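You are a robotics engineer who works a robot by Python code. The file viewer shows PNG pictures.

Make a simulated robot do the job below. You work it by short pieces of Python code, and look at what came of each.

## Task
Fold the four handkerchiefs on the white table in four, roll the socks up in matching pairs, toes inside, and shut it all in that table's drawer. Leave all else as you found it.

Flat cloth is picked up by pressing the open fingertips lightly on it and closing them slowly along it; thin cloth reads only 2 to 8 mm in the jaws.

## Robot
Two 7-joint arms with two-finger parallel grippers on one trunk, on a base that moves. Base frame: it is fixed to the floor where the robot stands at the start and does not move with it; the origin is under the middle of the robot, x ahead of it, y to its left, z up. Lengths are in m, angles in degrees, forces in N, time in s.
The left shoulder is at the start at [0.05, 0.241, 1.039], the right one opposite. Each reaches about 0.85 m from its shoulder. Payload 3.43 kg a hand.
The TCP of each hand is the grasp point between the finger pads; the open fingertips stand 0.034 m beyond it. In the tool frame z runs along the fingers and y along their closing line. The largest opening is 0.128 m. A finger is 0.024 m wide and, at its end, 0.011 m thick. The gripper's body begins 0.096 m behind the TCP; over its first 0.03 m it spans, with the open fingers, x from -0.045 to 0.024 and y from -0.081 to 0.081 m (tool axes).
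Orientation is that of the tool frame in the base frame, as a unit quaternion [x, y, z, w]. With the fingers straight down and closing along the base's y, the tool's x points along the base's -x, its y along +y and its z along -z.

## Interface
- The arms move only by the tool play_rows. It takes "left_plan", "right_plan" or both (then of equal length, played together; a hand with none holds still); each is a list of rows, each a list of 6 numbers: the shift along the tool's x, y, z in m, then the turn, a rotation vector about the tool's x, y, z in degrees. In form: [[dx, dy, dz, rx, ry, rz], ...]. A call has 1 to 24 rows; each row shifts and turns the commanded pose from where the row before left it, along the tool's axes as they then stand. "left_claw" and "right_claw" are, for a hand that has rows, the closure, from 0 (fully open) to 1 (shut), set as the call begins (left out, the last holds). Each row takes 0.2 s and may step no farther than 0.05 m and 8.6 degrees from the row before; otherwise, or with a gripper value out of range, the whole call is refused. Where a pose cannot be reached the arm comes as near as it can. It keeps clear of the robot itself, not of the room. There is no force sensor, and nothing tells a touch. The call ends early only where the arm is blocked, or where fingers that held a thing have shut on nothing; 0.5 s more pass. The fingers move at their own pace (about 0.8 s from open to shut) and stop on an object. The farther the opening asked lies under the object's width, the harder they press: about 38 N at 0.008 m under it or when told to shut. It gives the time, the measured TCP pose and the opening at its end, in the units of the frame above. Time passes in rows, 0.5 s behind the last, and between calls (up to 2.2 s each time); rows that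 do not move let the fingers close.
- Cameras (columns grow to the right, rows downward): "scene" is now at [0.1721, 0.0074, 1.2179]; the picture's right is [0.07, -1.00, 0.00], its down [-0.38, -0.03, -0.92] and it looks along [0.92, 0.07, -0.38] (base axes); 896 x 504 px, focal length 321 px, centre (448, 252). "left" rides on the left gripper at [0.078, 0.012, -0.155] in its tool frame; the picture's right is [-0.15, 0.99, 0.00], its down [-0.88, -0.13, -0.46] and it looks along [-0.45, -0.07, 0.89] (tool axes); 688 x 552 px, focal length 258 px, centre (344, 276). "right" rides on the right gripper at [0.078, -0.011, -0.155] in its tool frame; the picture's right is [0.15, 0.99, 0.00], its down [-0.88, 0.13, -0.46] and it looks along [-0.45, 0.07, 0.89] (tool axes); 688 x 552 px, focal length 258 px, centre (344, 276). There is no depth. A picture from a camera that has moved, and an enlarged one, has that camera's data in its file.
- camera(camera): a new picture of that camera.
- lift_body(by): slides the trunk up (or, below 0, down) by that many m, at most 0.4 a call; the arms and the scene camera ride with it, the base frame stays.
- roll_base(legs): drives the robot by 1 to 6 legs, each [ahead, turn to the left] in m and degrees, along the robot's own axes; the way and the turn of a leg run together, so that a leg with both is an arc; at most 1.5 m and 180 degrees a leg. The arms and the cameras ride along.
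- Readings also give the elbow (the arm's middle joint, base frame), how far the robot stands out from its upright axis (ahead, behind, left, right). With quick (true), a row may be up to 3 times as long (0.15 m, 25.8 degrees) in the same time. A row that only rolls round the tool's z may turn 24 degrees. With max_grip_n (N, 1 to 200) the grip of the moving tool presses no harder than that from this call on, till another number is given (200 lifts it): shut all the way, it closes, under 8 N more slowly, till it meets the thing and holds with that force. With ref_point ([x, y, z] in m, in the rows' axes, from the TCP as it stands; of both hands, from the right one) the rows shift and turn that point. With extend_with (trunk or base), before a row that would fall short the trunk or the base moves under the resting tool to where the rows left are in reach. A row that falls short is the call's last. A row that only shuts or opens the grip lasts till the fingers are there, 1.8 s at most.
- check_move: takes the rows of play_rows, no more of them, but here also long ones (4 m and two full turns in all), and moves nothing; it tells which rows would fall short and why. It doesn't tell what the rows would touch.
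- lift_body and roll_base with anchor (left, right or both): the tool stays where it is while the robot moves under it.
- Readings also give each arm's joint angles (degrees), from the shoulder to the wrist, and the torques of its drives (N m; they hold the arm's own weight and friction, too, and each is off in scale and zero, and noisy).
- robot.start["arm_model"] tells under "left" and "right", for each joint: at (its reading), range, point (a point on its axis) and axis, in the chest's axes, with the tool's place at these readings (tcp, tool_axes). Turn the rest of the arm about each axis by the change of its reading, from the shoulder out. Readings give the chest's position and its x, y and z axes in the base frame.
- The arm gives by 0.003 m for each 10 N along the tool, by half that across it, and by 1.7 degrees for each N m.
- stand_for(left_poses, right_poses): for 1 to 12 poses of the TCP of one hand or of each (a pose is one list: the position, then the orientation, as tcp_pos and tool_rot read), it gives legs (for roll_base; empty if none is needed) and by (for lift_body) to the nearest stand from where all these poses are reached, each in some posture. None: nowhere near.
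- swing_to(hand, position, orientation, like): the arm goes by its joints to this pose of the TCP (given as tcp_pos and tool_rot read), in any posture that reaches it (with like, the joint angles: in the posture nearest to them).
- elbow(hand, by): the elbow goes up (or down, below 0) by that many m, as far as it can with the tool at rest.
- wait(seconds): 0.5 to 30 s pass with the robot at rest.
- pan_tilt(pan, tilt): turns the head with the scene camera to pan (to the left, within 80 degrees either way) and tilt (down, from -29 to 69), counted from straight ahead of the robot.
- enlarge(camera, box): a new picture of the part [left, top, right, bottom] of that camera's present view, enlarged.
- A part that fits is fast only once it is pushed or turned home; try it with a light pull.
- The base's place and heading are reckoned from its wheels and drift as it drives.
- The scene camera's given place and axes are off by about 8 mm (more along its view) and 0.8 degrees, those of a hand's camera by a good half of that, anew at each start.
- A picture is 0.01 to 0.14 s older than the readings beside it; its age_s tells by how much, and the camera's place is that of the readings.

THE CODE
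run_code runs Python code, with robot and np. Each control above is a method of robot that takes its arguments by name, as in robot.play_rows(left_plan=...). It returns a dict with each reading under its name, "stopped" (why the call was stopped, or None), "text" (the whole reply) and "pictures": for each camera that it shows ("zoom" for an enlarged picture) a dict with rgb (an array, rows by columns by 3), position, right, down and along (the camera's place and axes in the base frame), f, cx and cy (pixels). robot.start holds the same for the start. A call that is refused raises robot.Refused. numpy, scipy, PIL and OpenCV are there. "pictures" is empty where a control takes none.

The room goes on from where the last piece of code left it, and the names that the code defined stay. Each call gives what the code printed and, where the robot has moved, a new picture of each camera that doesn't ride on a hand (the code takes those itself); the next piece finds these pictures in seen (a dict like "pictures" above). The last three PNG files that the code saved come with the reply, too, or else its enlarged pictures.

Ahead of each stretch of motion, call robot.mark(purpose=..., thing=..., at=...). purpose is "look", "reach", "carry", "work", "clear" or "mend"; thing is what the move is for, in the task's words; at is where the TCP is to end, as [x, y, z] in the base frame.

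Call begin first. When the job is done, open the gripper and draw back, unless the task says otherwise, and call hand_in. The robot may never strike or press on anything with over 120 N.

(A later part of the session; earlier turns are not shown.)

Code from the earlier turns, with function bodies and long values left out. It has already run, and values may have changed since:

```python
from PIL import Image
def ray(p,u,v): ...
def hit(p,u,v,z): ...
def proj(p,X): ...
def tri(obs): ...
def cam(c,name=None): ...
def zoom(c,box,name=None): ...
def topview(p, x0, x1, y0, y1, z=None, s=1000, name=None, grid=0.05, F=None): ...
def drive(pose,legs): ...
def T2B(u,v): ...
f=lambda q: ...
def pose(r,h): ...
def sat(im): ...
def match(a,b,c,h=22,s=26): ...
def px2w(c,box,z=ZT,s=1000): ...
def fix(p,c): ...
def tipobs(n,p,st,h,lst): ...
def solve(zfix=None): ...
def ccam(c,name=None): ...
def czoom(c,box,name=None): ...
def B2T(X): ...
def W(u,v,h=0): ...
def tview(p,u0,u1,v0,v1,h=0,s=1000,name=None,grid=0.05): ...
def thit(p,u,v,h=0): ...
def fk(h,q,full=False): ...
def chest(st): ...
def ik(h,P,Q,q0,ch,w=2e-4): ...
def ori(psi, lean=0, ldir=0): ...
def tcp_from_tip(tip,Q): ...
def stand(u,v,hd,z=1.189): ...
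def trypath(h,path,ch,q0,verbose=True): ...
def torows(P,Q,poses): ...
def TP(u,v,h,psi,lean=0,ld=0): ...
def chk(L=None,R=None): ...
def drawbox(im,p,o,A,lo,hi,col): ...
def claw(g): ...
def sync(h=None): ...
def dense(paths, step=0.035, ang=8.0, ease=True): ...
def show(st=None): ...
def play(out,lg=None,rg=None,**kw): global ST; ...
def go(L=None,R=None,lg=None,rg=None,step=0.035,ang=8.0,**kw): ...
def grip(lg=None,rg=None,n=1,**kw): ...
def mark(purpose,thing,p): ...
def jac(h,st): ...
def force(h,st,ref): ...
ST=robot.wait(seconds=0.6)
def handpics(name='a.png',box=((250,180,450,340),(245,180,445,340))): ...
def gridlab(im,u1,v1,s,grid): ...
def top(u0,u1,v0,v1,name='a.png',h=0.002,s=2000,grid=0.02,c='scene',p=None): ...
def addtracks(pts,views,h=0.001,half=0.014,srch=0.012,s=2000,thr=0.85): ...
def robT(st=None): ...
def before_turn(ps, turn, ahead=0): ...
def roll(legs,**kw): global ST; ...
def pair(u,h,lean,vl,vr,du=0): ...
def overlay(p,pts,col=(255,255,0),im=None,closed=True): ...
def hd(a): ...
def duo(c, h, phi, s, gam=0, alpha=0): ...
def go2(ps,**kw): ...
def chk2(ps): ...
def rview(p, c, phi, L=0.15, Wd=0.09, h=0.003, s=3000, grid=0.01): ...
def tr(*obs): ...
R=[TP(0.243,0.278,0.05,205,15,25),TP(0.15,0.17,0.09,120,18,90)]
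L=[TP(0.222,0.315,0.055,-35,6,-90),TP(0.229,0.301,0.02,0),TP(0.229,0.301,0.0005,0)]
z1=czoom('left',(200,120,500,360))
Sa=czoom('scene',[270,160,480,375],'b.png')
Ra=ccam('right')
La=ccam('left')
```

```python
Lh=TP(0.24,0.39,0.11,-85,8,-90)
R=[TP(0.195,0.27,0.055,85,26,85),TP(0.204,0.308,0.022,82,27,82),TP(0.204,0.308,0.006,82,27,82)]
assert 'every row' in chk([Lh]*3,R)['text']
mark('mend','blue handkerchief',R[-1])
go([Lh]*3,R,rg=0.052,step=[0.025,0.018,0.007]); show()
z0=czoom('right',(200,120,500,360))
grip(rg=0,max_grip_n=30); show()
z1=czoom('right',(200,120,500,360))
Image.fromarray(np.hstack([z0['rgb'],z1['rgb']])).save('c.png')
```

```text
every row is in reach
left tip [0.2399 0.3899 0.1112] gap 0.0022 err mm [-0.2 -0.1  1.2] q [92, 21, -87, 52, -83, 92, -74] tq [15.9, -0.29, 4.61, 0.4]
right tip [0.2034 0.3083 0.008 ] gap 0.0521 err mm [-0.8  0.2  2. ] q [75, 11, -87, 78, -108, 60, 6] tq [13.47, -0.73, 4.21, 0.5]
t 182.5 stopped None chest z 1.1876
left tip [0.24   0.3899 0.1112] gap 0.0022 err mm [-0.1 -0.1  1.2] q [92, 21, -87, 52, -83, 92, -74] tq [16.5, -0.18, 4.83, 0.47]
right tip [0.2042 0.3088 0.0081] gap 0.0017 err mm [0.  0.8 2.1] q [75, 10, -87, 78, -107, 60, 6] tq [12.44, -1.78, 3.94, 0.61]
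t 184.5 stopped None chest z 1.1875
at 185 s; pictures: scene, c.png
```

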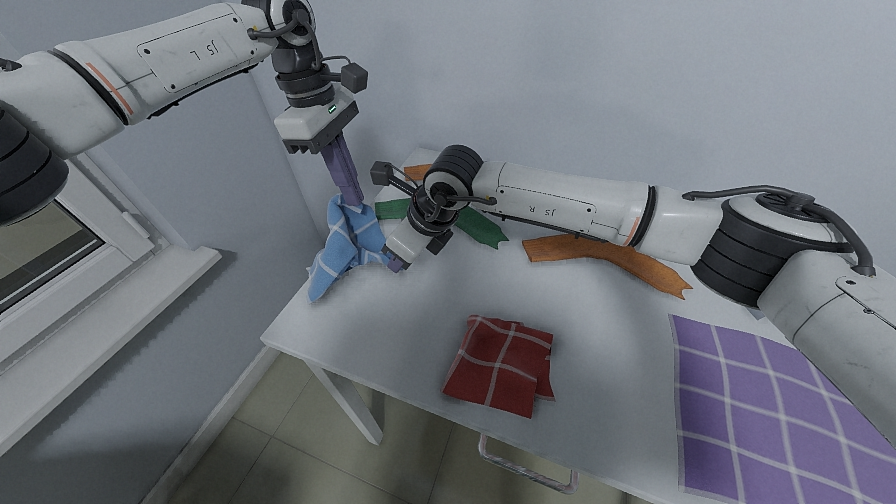

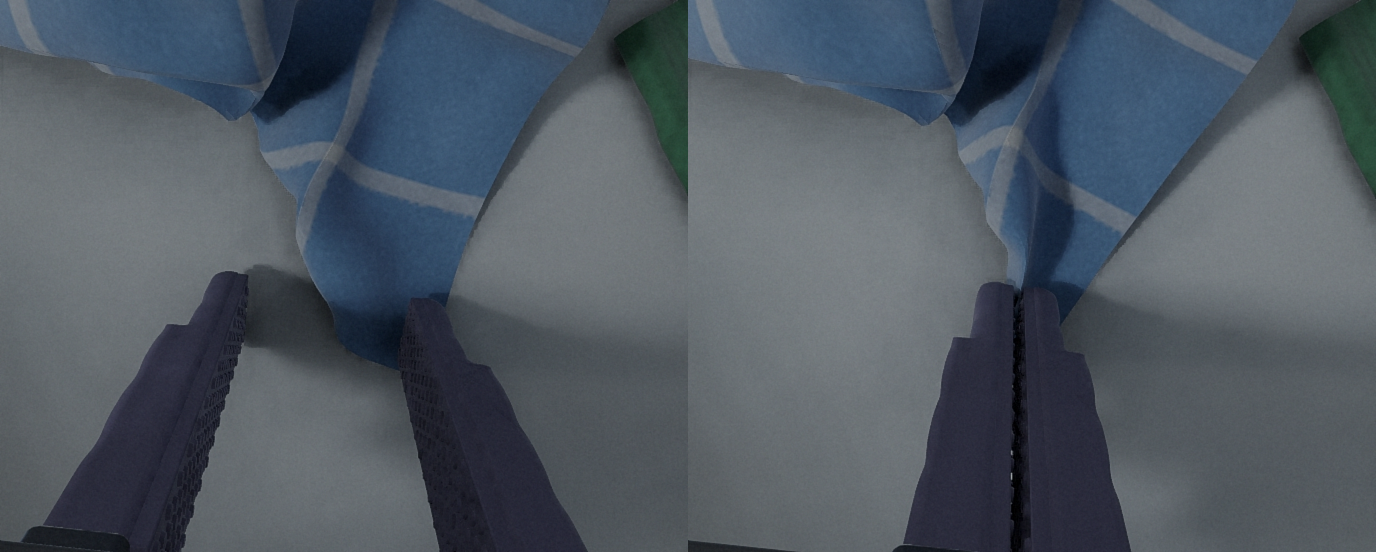

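```python
ps=[(TP(0.22,0.385,0.16,-90,12,-90),TP(0.195,0.275,0.12,85,24,85)),duo((0.16,0.315),0.24,90,0.078,16),duo((0.14,0.305),0.30,90,0.085,15)]
assert 'every row' in chk2(ps)['text']
mark('mend','blue handkerchief',ps[-1][0])
go2(ps,step=0.025); show()
Sa=czoom('scene',[200,60,560,380],'b.png')
_=handpics('c.png',box=((100,0,600,400),(100,0,600,400)))
```

```text
every row is in reach
left tip [0.1386 0.3882 0.302 ] gap 0.0022 err mm [-1.4 -1.5  1.9] q [112, 36, -86, 69, -64, 107, -69] tq [13.53, -0.15, 3.98, -1.93]
right tip [0.1385 0.2222 0.3006] gap 0.0017 err mm [-1.6  1.8  0.6] q [106, 13, -72, 84, -77, 97, 6] tq [14.22, 2.2, 5.63, -0.76]
t 187.6 stopped None chest z 1.1862
at 190 s; pictures: scene, b.png, c.png
```

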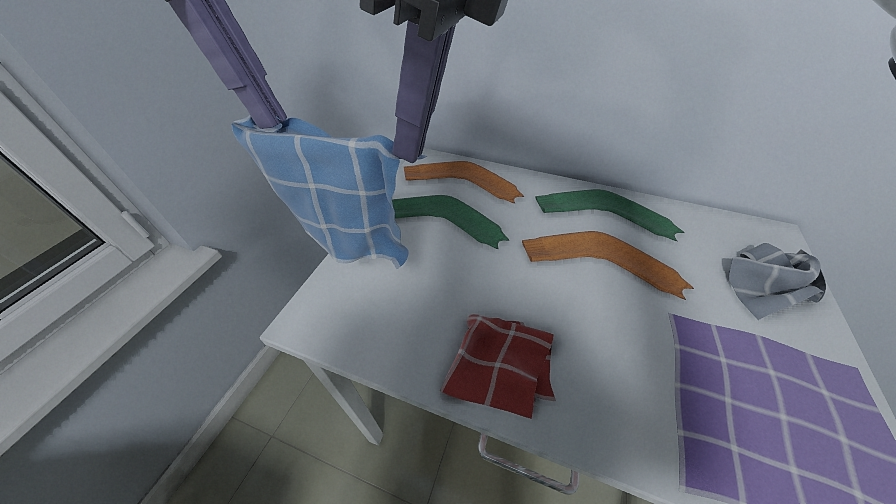

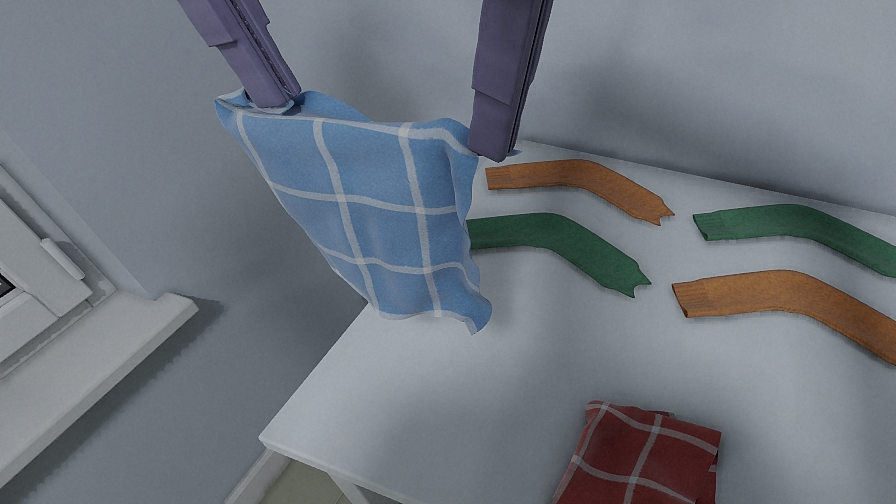

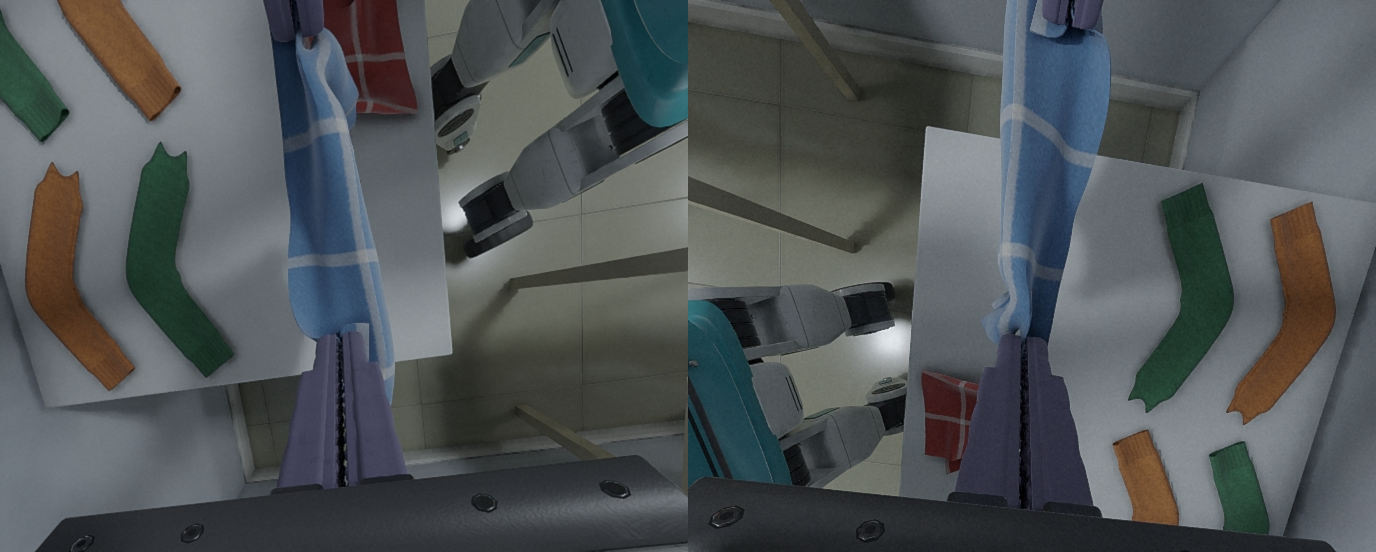

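```python
vv=0.298;s_=0.082
ps=[duo((0.06,vv),0.30,90,s_,15,-4),duo((0.012,vv),0.28,90,s_,15,-8),duo((0.03,vv),0.25,90,s_,15,-6),duo((0.075,vv),0.215,90,s_,15,-3),duo((0.13,vv),0.16,90,s_,14,0),duo((0.20,vv),0.085,90,s_,13,0),duo((0.25,vv),0.025,90,s_,12,0)]
assert 'every row' in chk2(ps)['text']
mark('mend','blue handkerchief',ps[-1][0])
go2(ps,step=[0.025,0.018,0.012,0.016,0.02,0.02,0.016]); show()
Sa=czoom('scene',[260,180,520,400],'b.png')
_=handpics('c.png',box=((100,0,600,400),(100,0,600,400)))
_=top(-0.01,0.32,0.13,0.46,'a.png',h=0.003,s=2000,p=Sa)
```

```text
every row is in reach
left tip [0.2501 0.3802 0.0261] gap 0.0022 err mm [0.  0.6 1. ] q [86, 18, -96, 43, -74, 82, -86] tq [17.01, 2.11, 3.29, -0.8]
right tip [0.2494 0.2166 0.0238] gap 0.0017 err mm [-0.3  0.5 -1.3] q [82, 14, -88, 71, -94, 76, -14] tq [16.28, 0.42, 5.17, 0.38]
t 197.4 stopped None chest z 1.1854
at 197 s; pictures: scene, b.png, c.png, a.png
```

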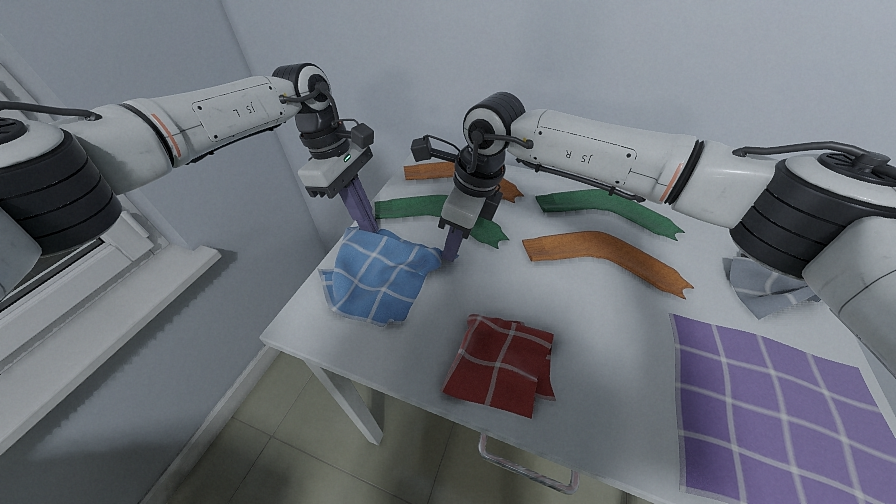

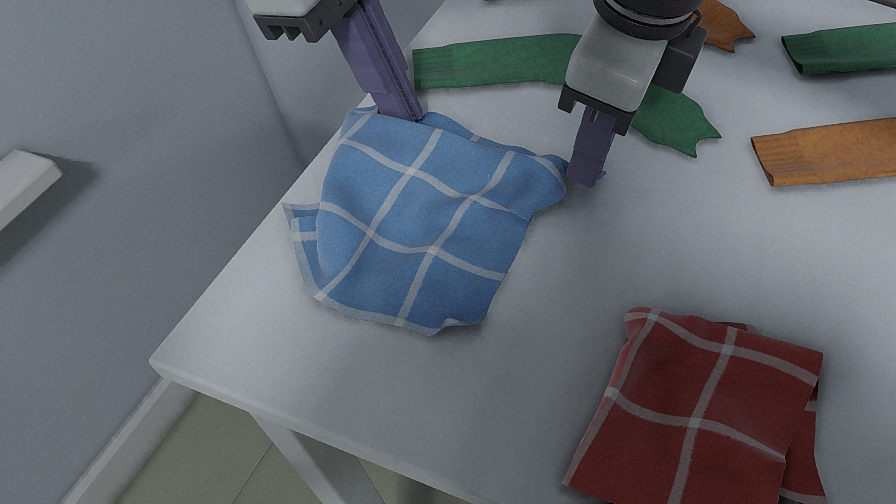

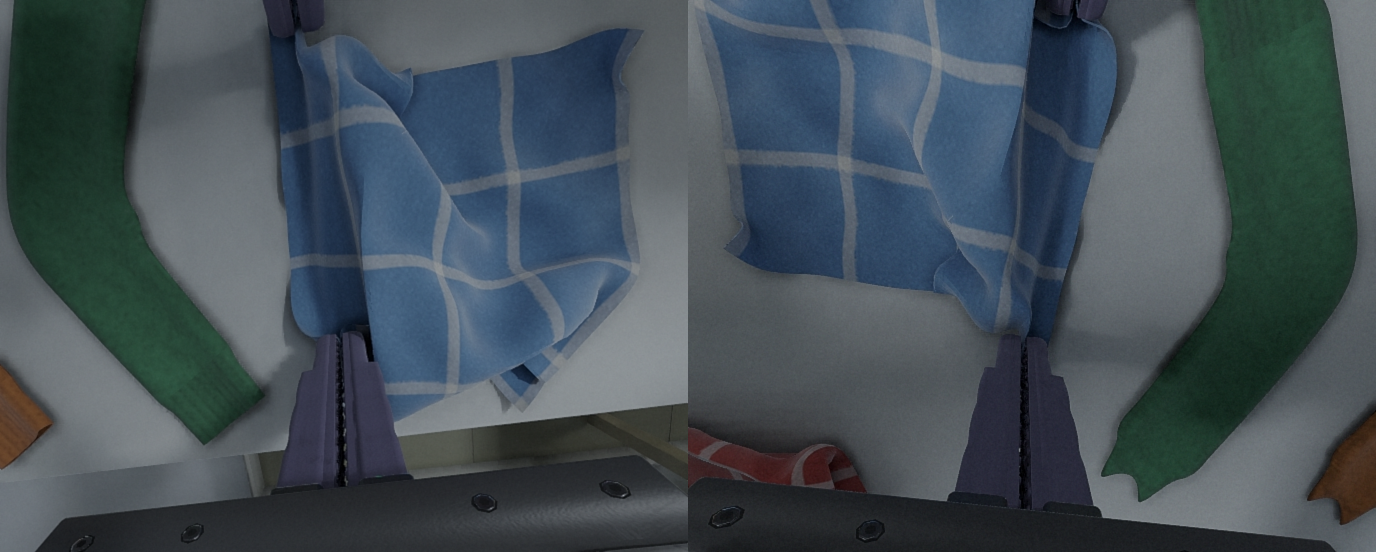

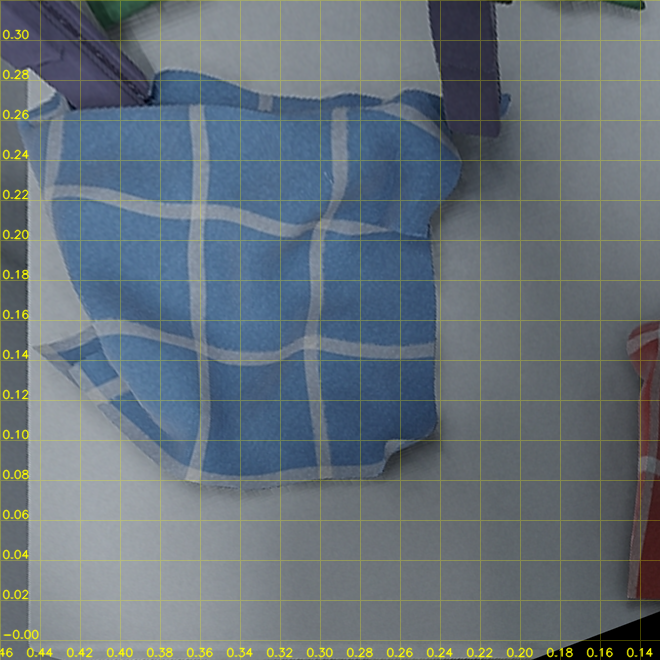

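```python
mark('mend','blue handkerchief',TP(0.20,0.41,0.10,-90,10,-90))
grip(lg=0.05,max_grip_n=200)
go([TP(0.25,0.392,0.075,-90,12,-90),TP(0.21,0.41,0.10,-90,10,-90)],step=[0.018,0.025]); show()
Sa=czoom('scene',[280,190,480,360],'b.png');Ra=ccam('right');La=czoom('left',[150,60,550,380],'c.png')
Image.fromarray(np.hstack([top(0.04,0.32,0.2,0.47,None,h=0.003,s=1900,p=p) for p in(Sa,La,Ra)])).save('a.png')
```

```text
left tip [0.2095 0.4105 0.1012] gap 0.0501 err mm [-0.8  0.4  1.2] q [96, 30, -98, 62, -73, 86, -79] tq [14.95, -0.96, 5.36, -0.99]
right tip [0.2493 0.216  0.0238] gap 0.0017 err mm [-0.6  0.1 -1.2] q [82, 14, -88, 71, -95, 76, -14] tq [17.27, -1.02, 5.61, 0.53]
t 200.7 stopped None chest z 1.1864
at 201 s; pictures: scene, b.png, c.png, a.png
```

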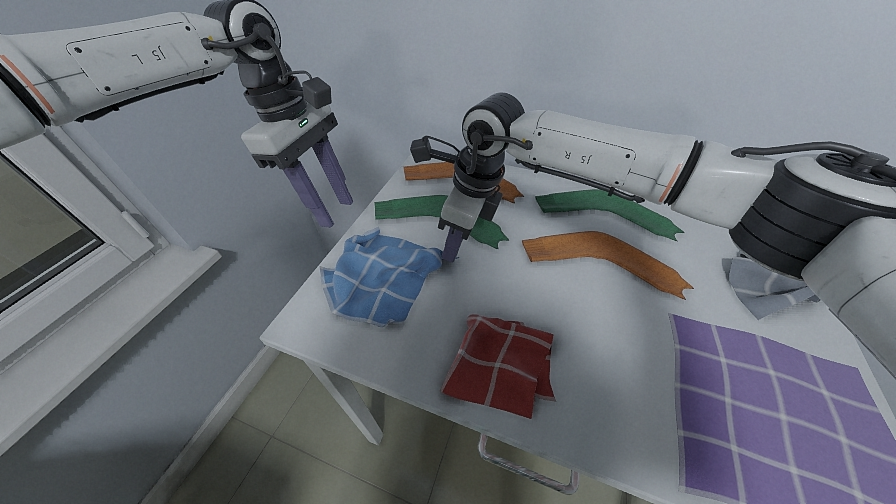

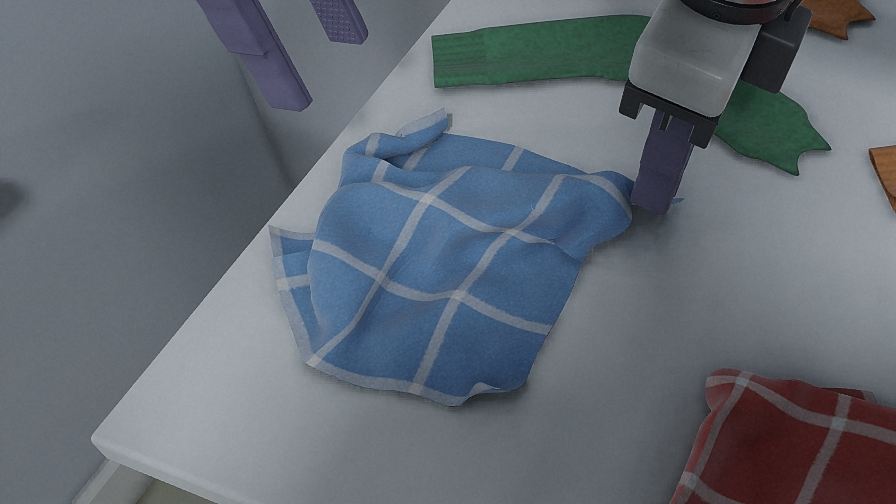

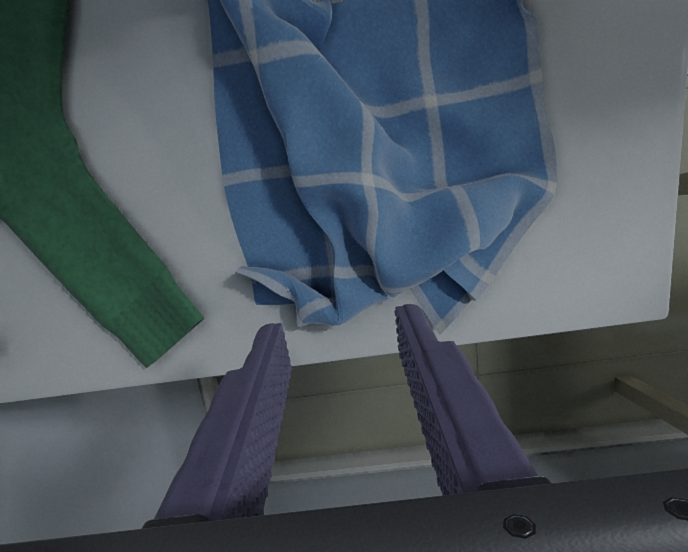

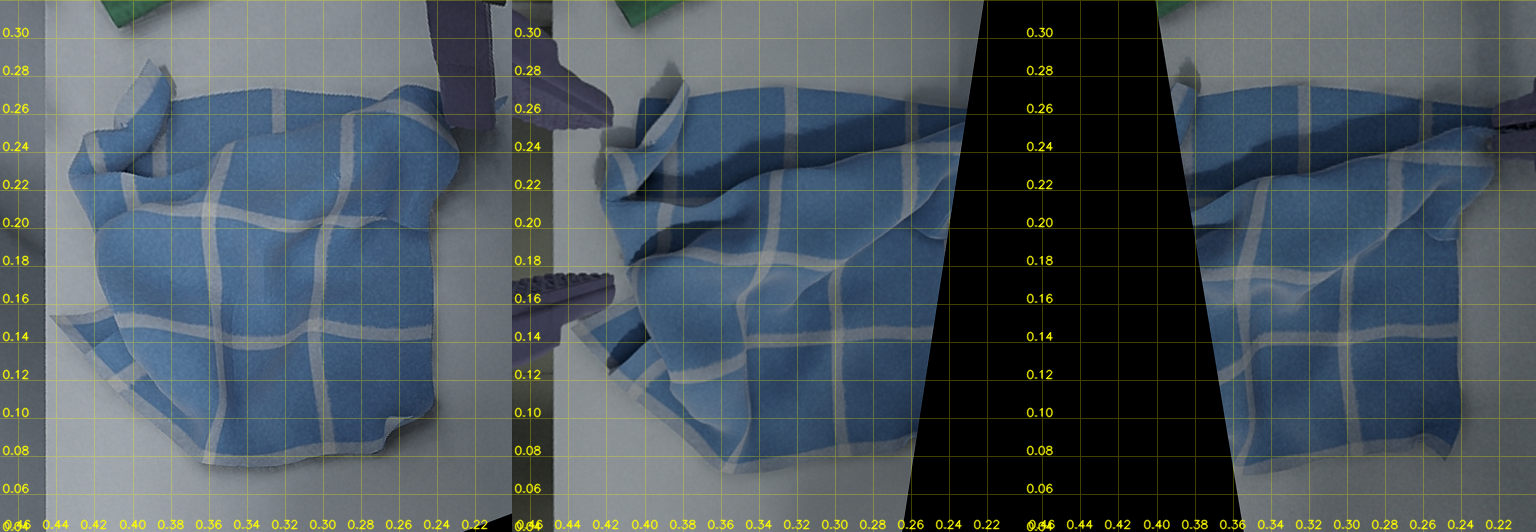

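```python
tip=tr((Sa,443,109),(La,236,271))
tr((Sa,400,130),(La,296,299))
tr((Sa,372,134),(La,298,325))
a=czoom('scene',[340,215,400,260]);b=czoom('left',[270,190,380,278])
Image.fromarray(a['rgb']).save('a.png');Image.fromarray(b['rgb']).save('b.png')
```

```text
[0.2715 0.3784 0.0226] [[1.0, -0.4], [1.0, 0.7]]
[0.2398 0.3974 0.0238] [[-4.6, 1.1], [-3.8, -3.3]]
[0.2406 0.4184 0.0127] [[0.4, -0.1], [0.3, 0.3]]
at 201 s; pictures: a.png, b.png
```

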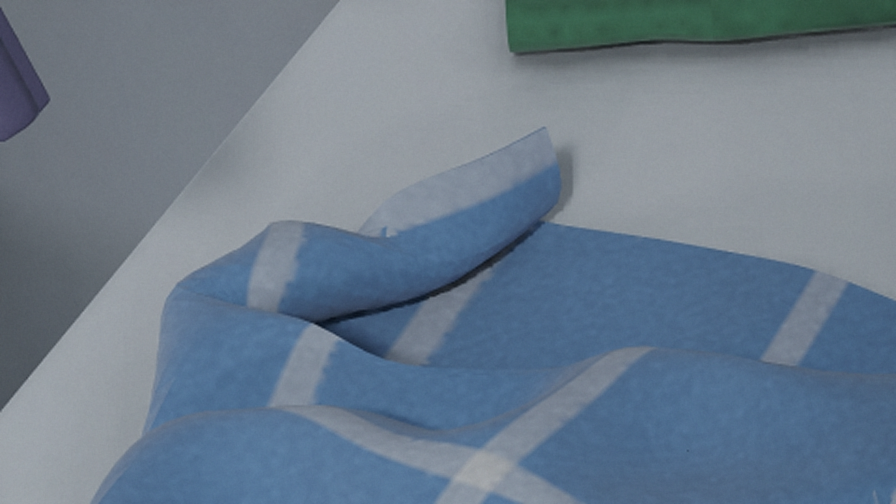

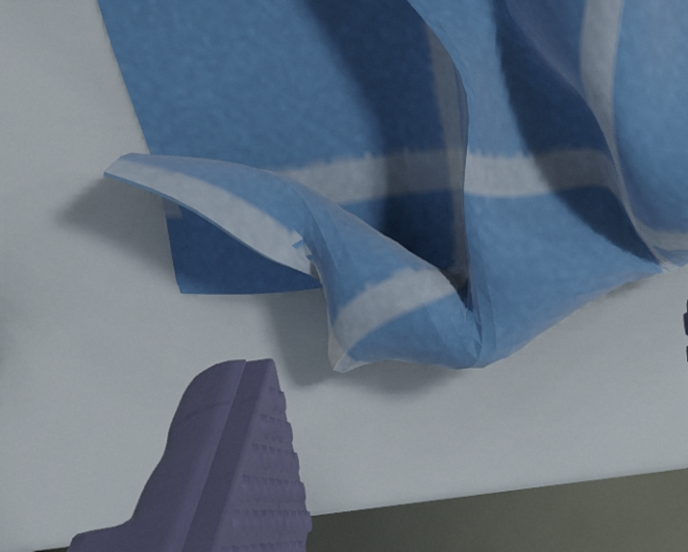

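```python
L=[TP(0.25,0.39,0.06,-45,3,-90),TP(0.2625,0.3835,0.035,-31),TP(0.2625,0.3835,0.008,-31)]
assert 'every row' in chk(L)['text']
mark('mend','blue handkerchief',L[-1])
go(L,lg=0.03,step=[0.025,0.015,0.009]); z0=czoom('left',(240,160,460,336))
grip(lg=0,max_grip_n=30); show(); z1=czoom('left',(240,160,460,336))
Image.fromarray(np.hstack([z0['rgb'],z1['rgb']])).save('a.png')
assert 0.001<ST['left_finger_gap']<0.005
ps=[(TP(0.25,0.395,0.06,-55,12,-80),TP(0.24,0.205,0.06,90,15,90)),duo((0.18,0.30),0.19,90,0.102,24),duo((0.11,0.298),0.30,90,0.107,28)]
assert 'every row' in chk2(ps)['text']
go2(ps,step=0.025); show()
Sa=czoom('scene',[170,60,560,380],'b.png')
_=handpics('c.png',box=((100,0,600,400),(100,0,600,400)))
```

```text
every row is in reach
left tip [0.262  0.384  0.0093] gap 0.0017 err mm [-0.6  0.4  1.3] q [89, 11, -105, 43, -79, 78, -20] tq [16.69, -0.39, 3.75, -1.01]
right tip [0.2491 0.2163 0.0241] gap 0.0017 err mm [-0.8  0.3 -0.9] q [82, 14, -88, 71, -95, 76, -14] tq [17.3, -0.89, 5.96, 0.71]
t 204.8 stopped None chest z 1.1865
every row is in reach
left tip [0.109  0.4032 0.3018] gap 0.0017 err mm [-0.9 -1.5  1.6] q [108, 45, -83, 70, -54, 106, -74] tq [12.49, -0.33, 4.7, -1.65]
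right tip [0.1092 0.1944 0.2997] gap 0.0017 err mm [-0.9  3.1 -0.4] q [103, 28, -68, 106, -77, 85, 14] tq [12.5, 1.16, 5.26, -1.87]
t 208.3 stopped None chest z 1.1863
at 210 s; pictures: scene, a.png, b.png, c.png
```

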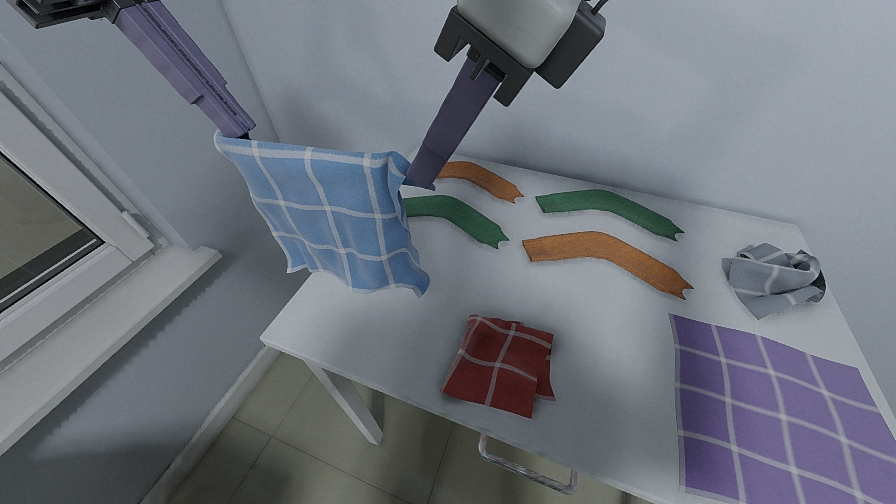

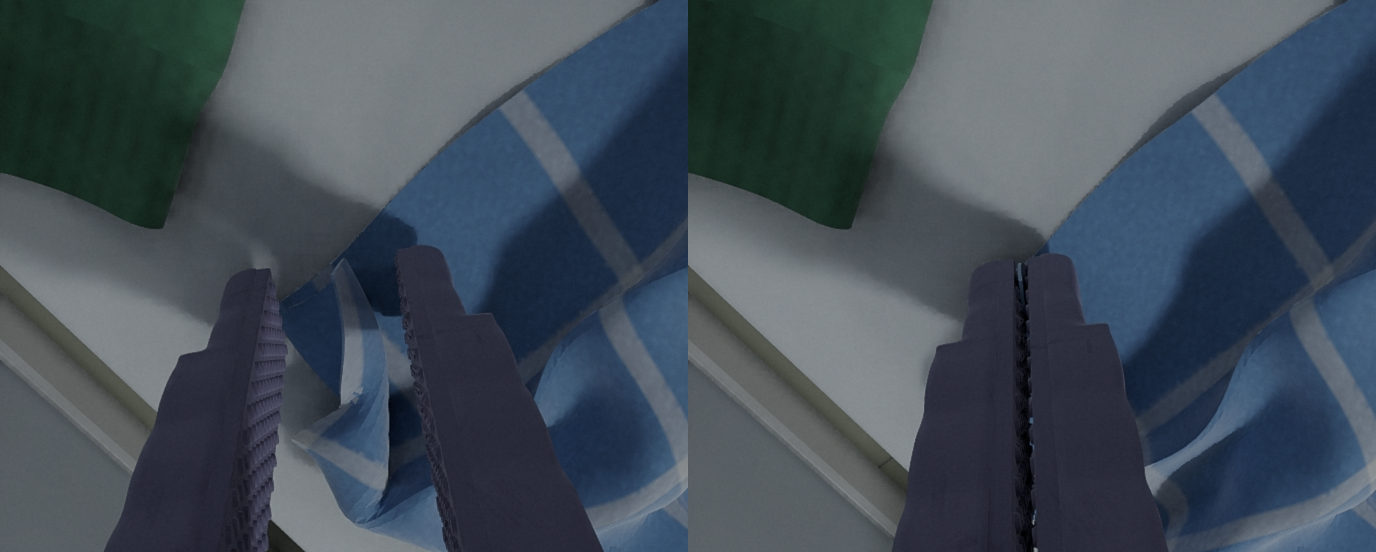

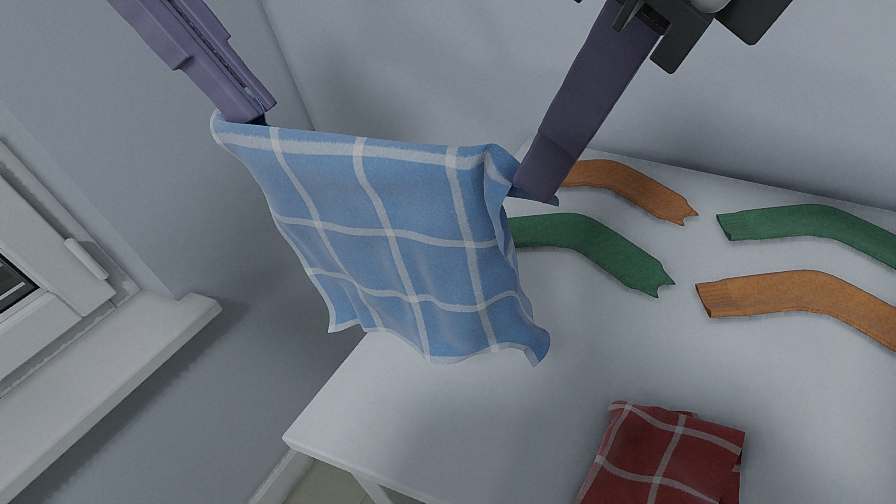

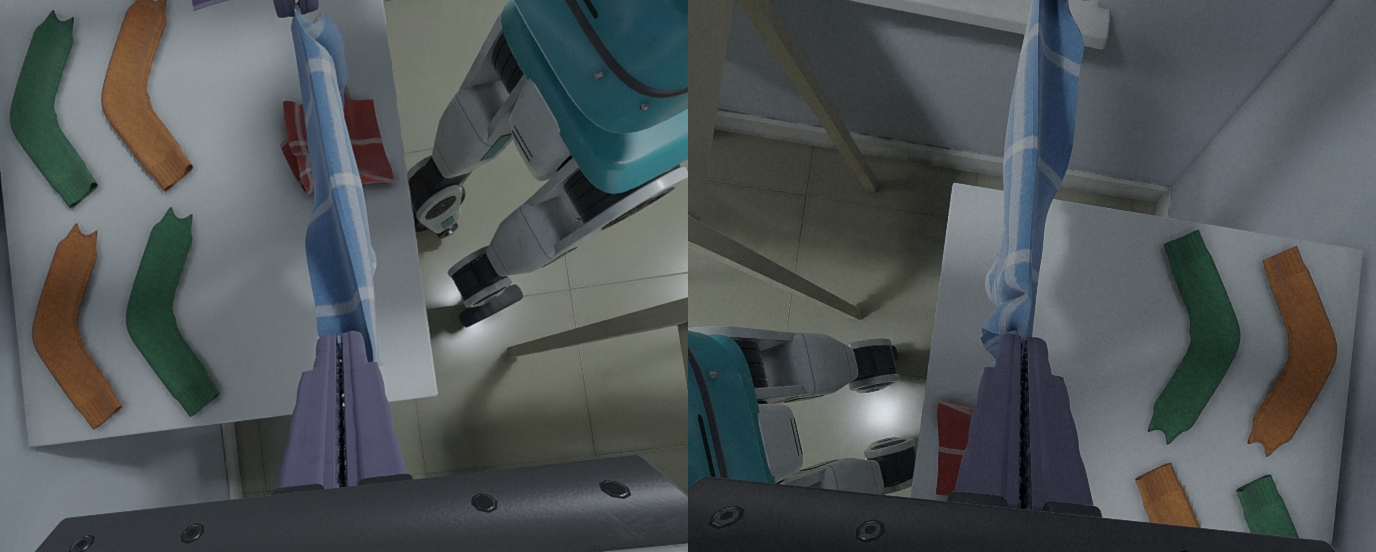

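```python
vv=0.293;s_=0.105
ps=[duo((0.05,vv),0.28,90,s_,27,-3),duo((0.008,vv),0.25,90,s_,26,-5),duo((0.028,vv),0.22,90,s_,25,-3),duo((0.07,vv),0.187,90,s_,24,2),duo((0.12,vv),0.138,90,s_,22,10),duo((0.185,vv),0.075,90,s_,20,22),duo((0.228,vv),0.045,90,s_,18,30),duo((0.225,vv),0.022,90,s_,18,30)]
assert 'every row' in chk2(ps)['text']
mark('mend','blue handkerchief',ps[-1][0])
go2(ps,step=[0.025,0.018,0.012,0.016,0.02,0.02,0.016,0.012]); show()
Sa=czoom('scene',[260,180,520,400],'b.png')
_=handpics('c.png',box=((50,0,650,480),(50,0,650,480)))
```

```text
every row is in reach
left tip [0.2243 0.3961 0.0243] gap 0.0017 err mm [-0.6 -1.8  2.2] q [80, 51, -94, 89, -85, 45, -81] tq [13.38, 3.07, 6.21, -0.58]
right tip [0.2238 0.1899 0.0228] gap 0.0017 err mm [-1.3  1.7  0.8] q [84, 23, -103, 110, -136, 71, 23] tq [13.39, 0.13, 5.56, -0.2]
t 216.9 stopped None chest z 1.1861
at 217 s; pictures: scene, b.png, c.png
```

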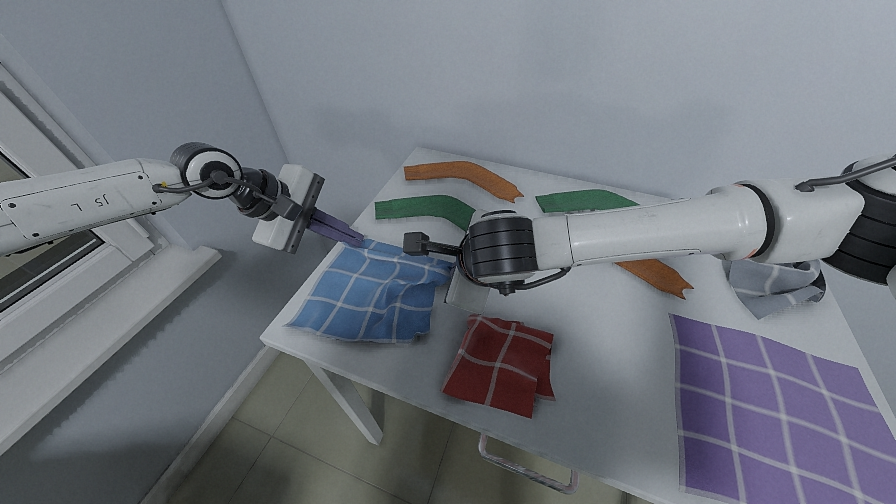

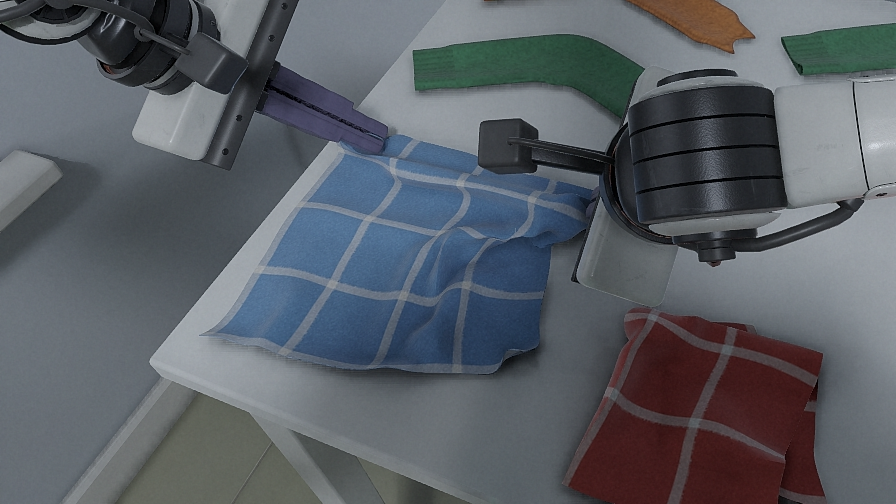

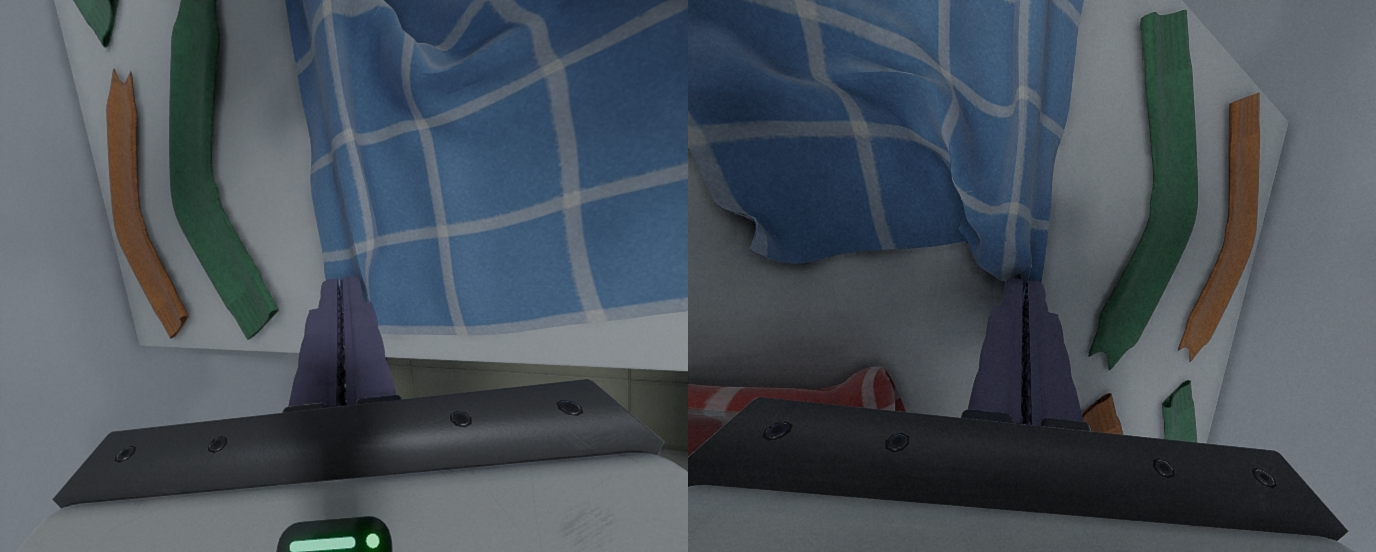

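```python
mark('clear','blue handkerchief',duo((0.15,vv),0.09,90,0.115,4)[0])
go2([duo((0.225,vv),0.026,90,0.104,18,28)],lg=0.04,rg=0.04,max_grip_n=200)
go2([duo((0.21,vv),0.065,90,0.112,14,20),duo((0.15,vv),0.09,90,0.118,4,3)],step=[0.018,0.025]); show()
Sa=czoom('scene',[260,190,490,380],'b.png');Ra=ccam('right');La=ccam('left')
Image.fromarray(np.hstack([top(0.0,0.32,0.16,0.46,None,h=0.003,s=1700,p=p) for p in(Sa,La,Ra)])).save('a.png')
```

```text
left tip [0.1499 0.4115 0.0916] gap 0.0398 err mm [-0.2  0.4  1.6] q [97, 42, -97, 88, -83, 83, -65] tq [13.34, 0.06, 6.53, -0.38]
right tip [0.1487 0.176  0.0898] gap 0.0398 err mm [-1.3  1.  -0.2] q [92, 17, -90, 97, -92, 87, 10] tq [14.08, 0.06, 5.8, -0.41]
t 219.4 stopped None chest z 1.1861
at 219 s; pictures: scene, b.png, a.png
```

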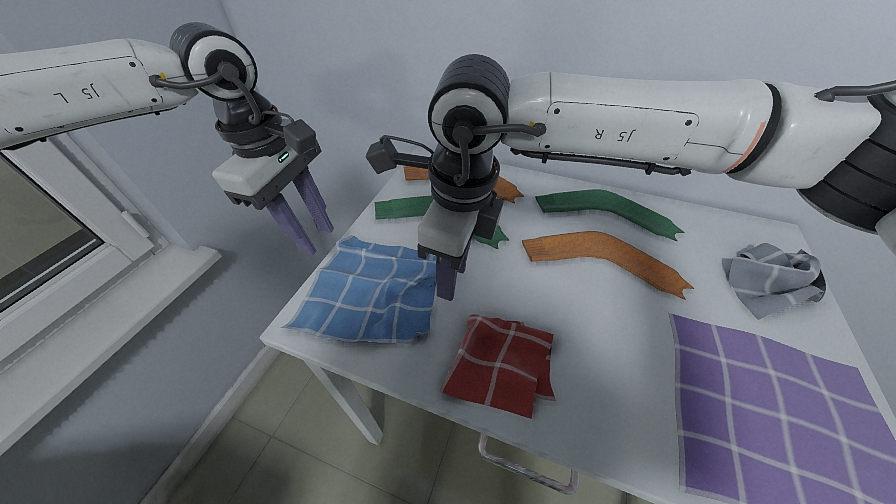

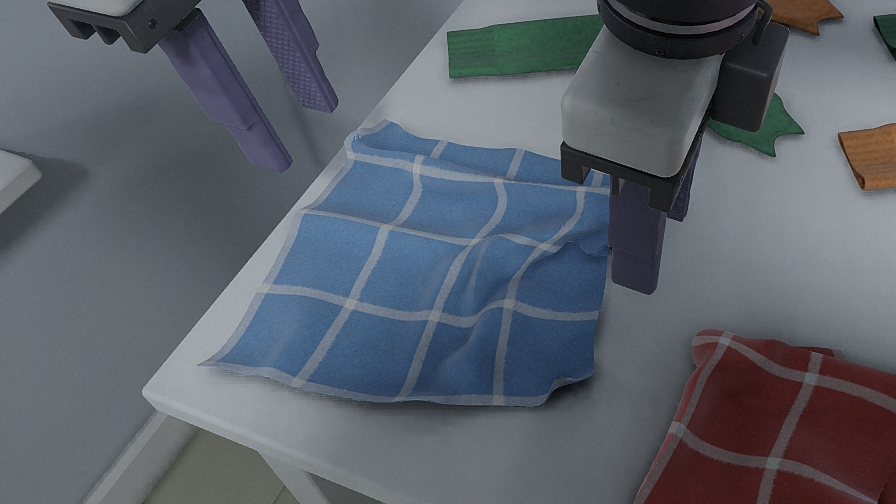

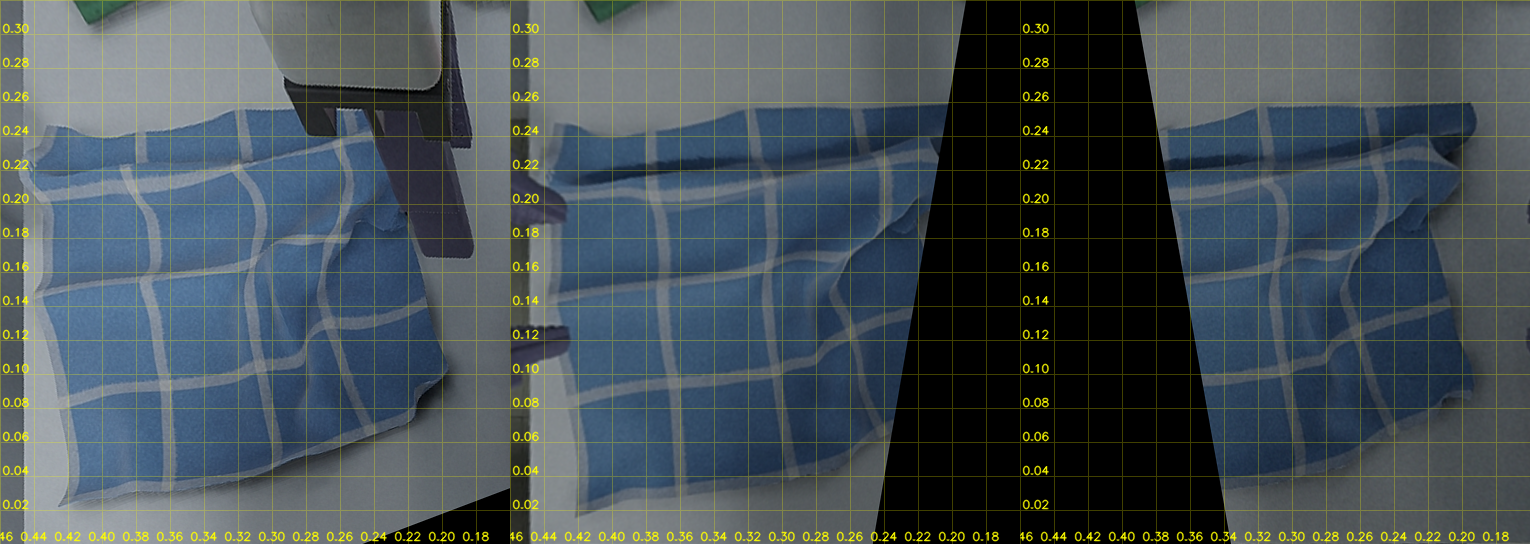

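```python
L=[TP(0.20,0.413,0.05,-90,8,-90),TP(0.212,0.412,0.025,-90,8,-90),TP(0.212,0.412,0.002,-90,8,-90)]
R=[TP(0.195,0.21,0.06,90,8,90),TP(0.207,0.224,0.03,90,8,90),TP(0.207,0.224,0.002,90,8,90)]
mark('work','blue handkerchief',L[-1])
go(L,R,lg=0.036,rg=0.075,step=[0.025,0.015,0.008]); show()
go([TP(0.226,0.412,0.0025,-90,8,-90)],[TP(0.205,0.22,0.0025,90,8,90)],lg=0.076,rg=0.128,step=0.005); show()
go([TP(0.22,0.413,0.05,-90,8,-90)],[TP(0.195,0.20,0.06,90,8,90)],step=0.02)
Sa=czoom('scene',[260,190,490,380],'b.png');Ra=ccam('right');La=ccam('left')
Image.fromarray(np.hstack([top(0.0,0.32,0.16,0.46,None,h=0.003,s=1700,p=p) for p in(Sa,La,Ra)])).save('a.png')
```

```text
left tip [0.2118 0.4123 0.005 ] gap 0.0358 err mm [-0.3  0.3  3. ] q [85, 27, -97, 59, -81, 78, -80] tq [13.83, -0.71, 4.37, -0.25]
right tip [0.2063 0.2247 0.0045] gap 0.0748 err mm [-0.7  0.6  2.5] q [82, 10, -93, 75, -96, 76, -5] tq [13.05, -1.46, 3.95, -0.48]
t 221.4 stopped None chest z 1.1862
left tip [0.2252 0.4126 0.005 ] gap 0.0759 err mm [-0.8  0.5  2.5] q [85, 24, -97, 53, -80, 79, -82] tq [15.07, -0.42, 4.42, -0.39]
right tip [0.2045 0.2215 0.0045] gap 0.1277 err mm [-0.6  1.4  2. ] q [82, 11, -93, 76, -96, 76, -5] tq [13.55, -1.16, 4.1, -0.03]
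t 222.8 stopped None chest z 1.1861
at 224 s; pictures: scene, b.png, a.png
```

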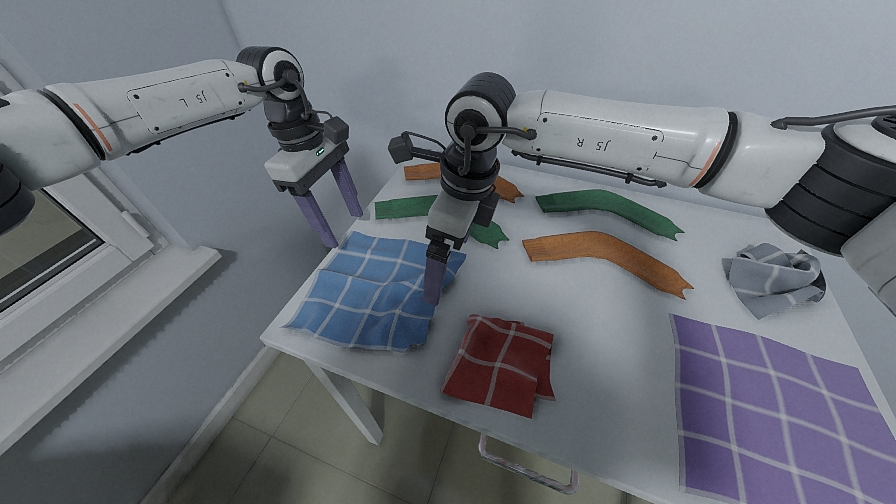

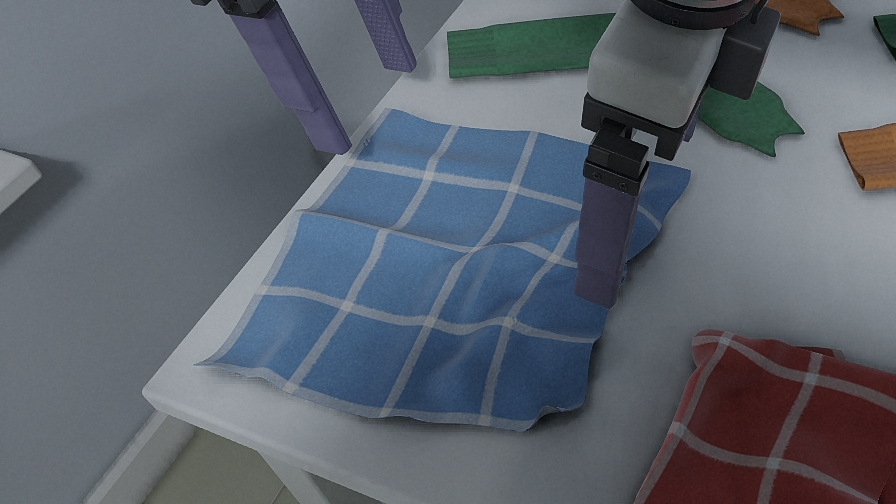

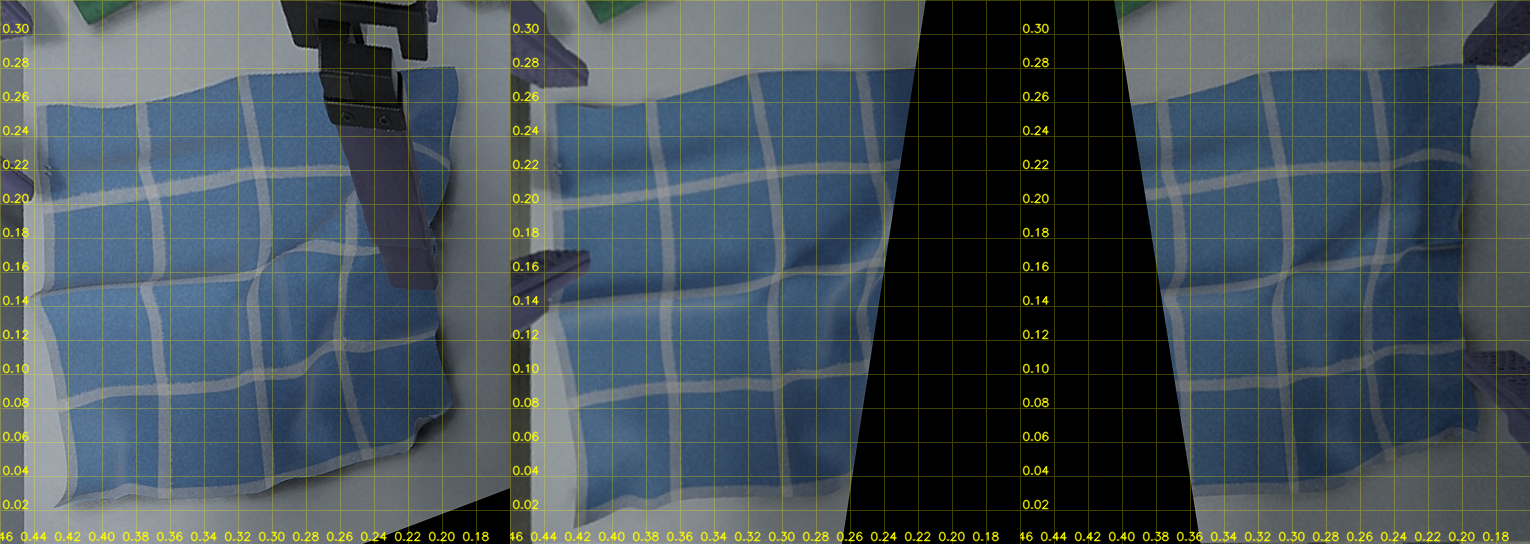

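```python
cg=np.array([0.1575,0.3145])
ps=[duo(cg,0.035,98,0.099,8),duo(cg,0.015,98,0.098,8),duo(cg,0.0025,98,0.098,8)]
up=[duo((0.15,0.312),0.06,96,0.102,7),duo((0.09,0.305),0.135,92,0.108,5,-3),duo((0.012,0.30),0.138,90,0.110,4,-6)]
assert 'every row' in chk2(ps+up)['text']
mark('work','blue handkerchief',ps[-1][0])
go2(ps,lg=0.056,rg=0.056,step=[0.03,0.015,0.007]); 
grip(0,0,max_grip_n=30); show()
z1=handpics(box=((120,20,560,372),(120,20,560,372)))
assert max(ST['left_finger_gap'],ST['right_finger_gap'])<0.005 and min(ST['left_finger_gap'],ST['right_finger_gap'])>0.001
go2(up,step=0.022,ang=5); show()
z2=czoom('scene',[160,200,480,440],'b.png')
_=handpics('c.png',box=((100,0,600,400),(100,0,600,400)))
```

```text
every row is in reach
left tip [0.1433 0.4119 0.0051] gap 0.0022 err mm [-0.6  0.2  2.6] q [87, 42, -100, 83, -84, 74, -62] tq [12.12, -0.18, 5.03, 0.5]
right tip [0.1693 0.2184 0.0046] gap 0.0025 err mm [-1.9  0.7  2.1] q [82, 12, -93, 83, -96, 76, -7] tq [13.41, -0.5, 4.52, -0.5]
t 227.8 stopped None chest z 1.1863
left tip [0.0117 0.4101 0.1384] gap 0.0022 err mm [-0.5  0.3  0.4] q [104, 58, -96, 110, -74, 95, -57] tq [10.19, -1.22, 5.6, -1.54]
right tip [0.0109 0.1912 0.1378] gap 0.0025 err mm [-1.1  1.2 -0.2] q [95, 9, -84, 106, -80, 89, 28] tq [12.76, 0.25, 6.23, -0.98]
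t 230.5 stopped None chest z 1.1859
at 232 s; pictures: scene, a.png, b.png, c.png
```

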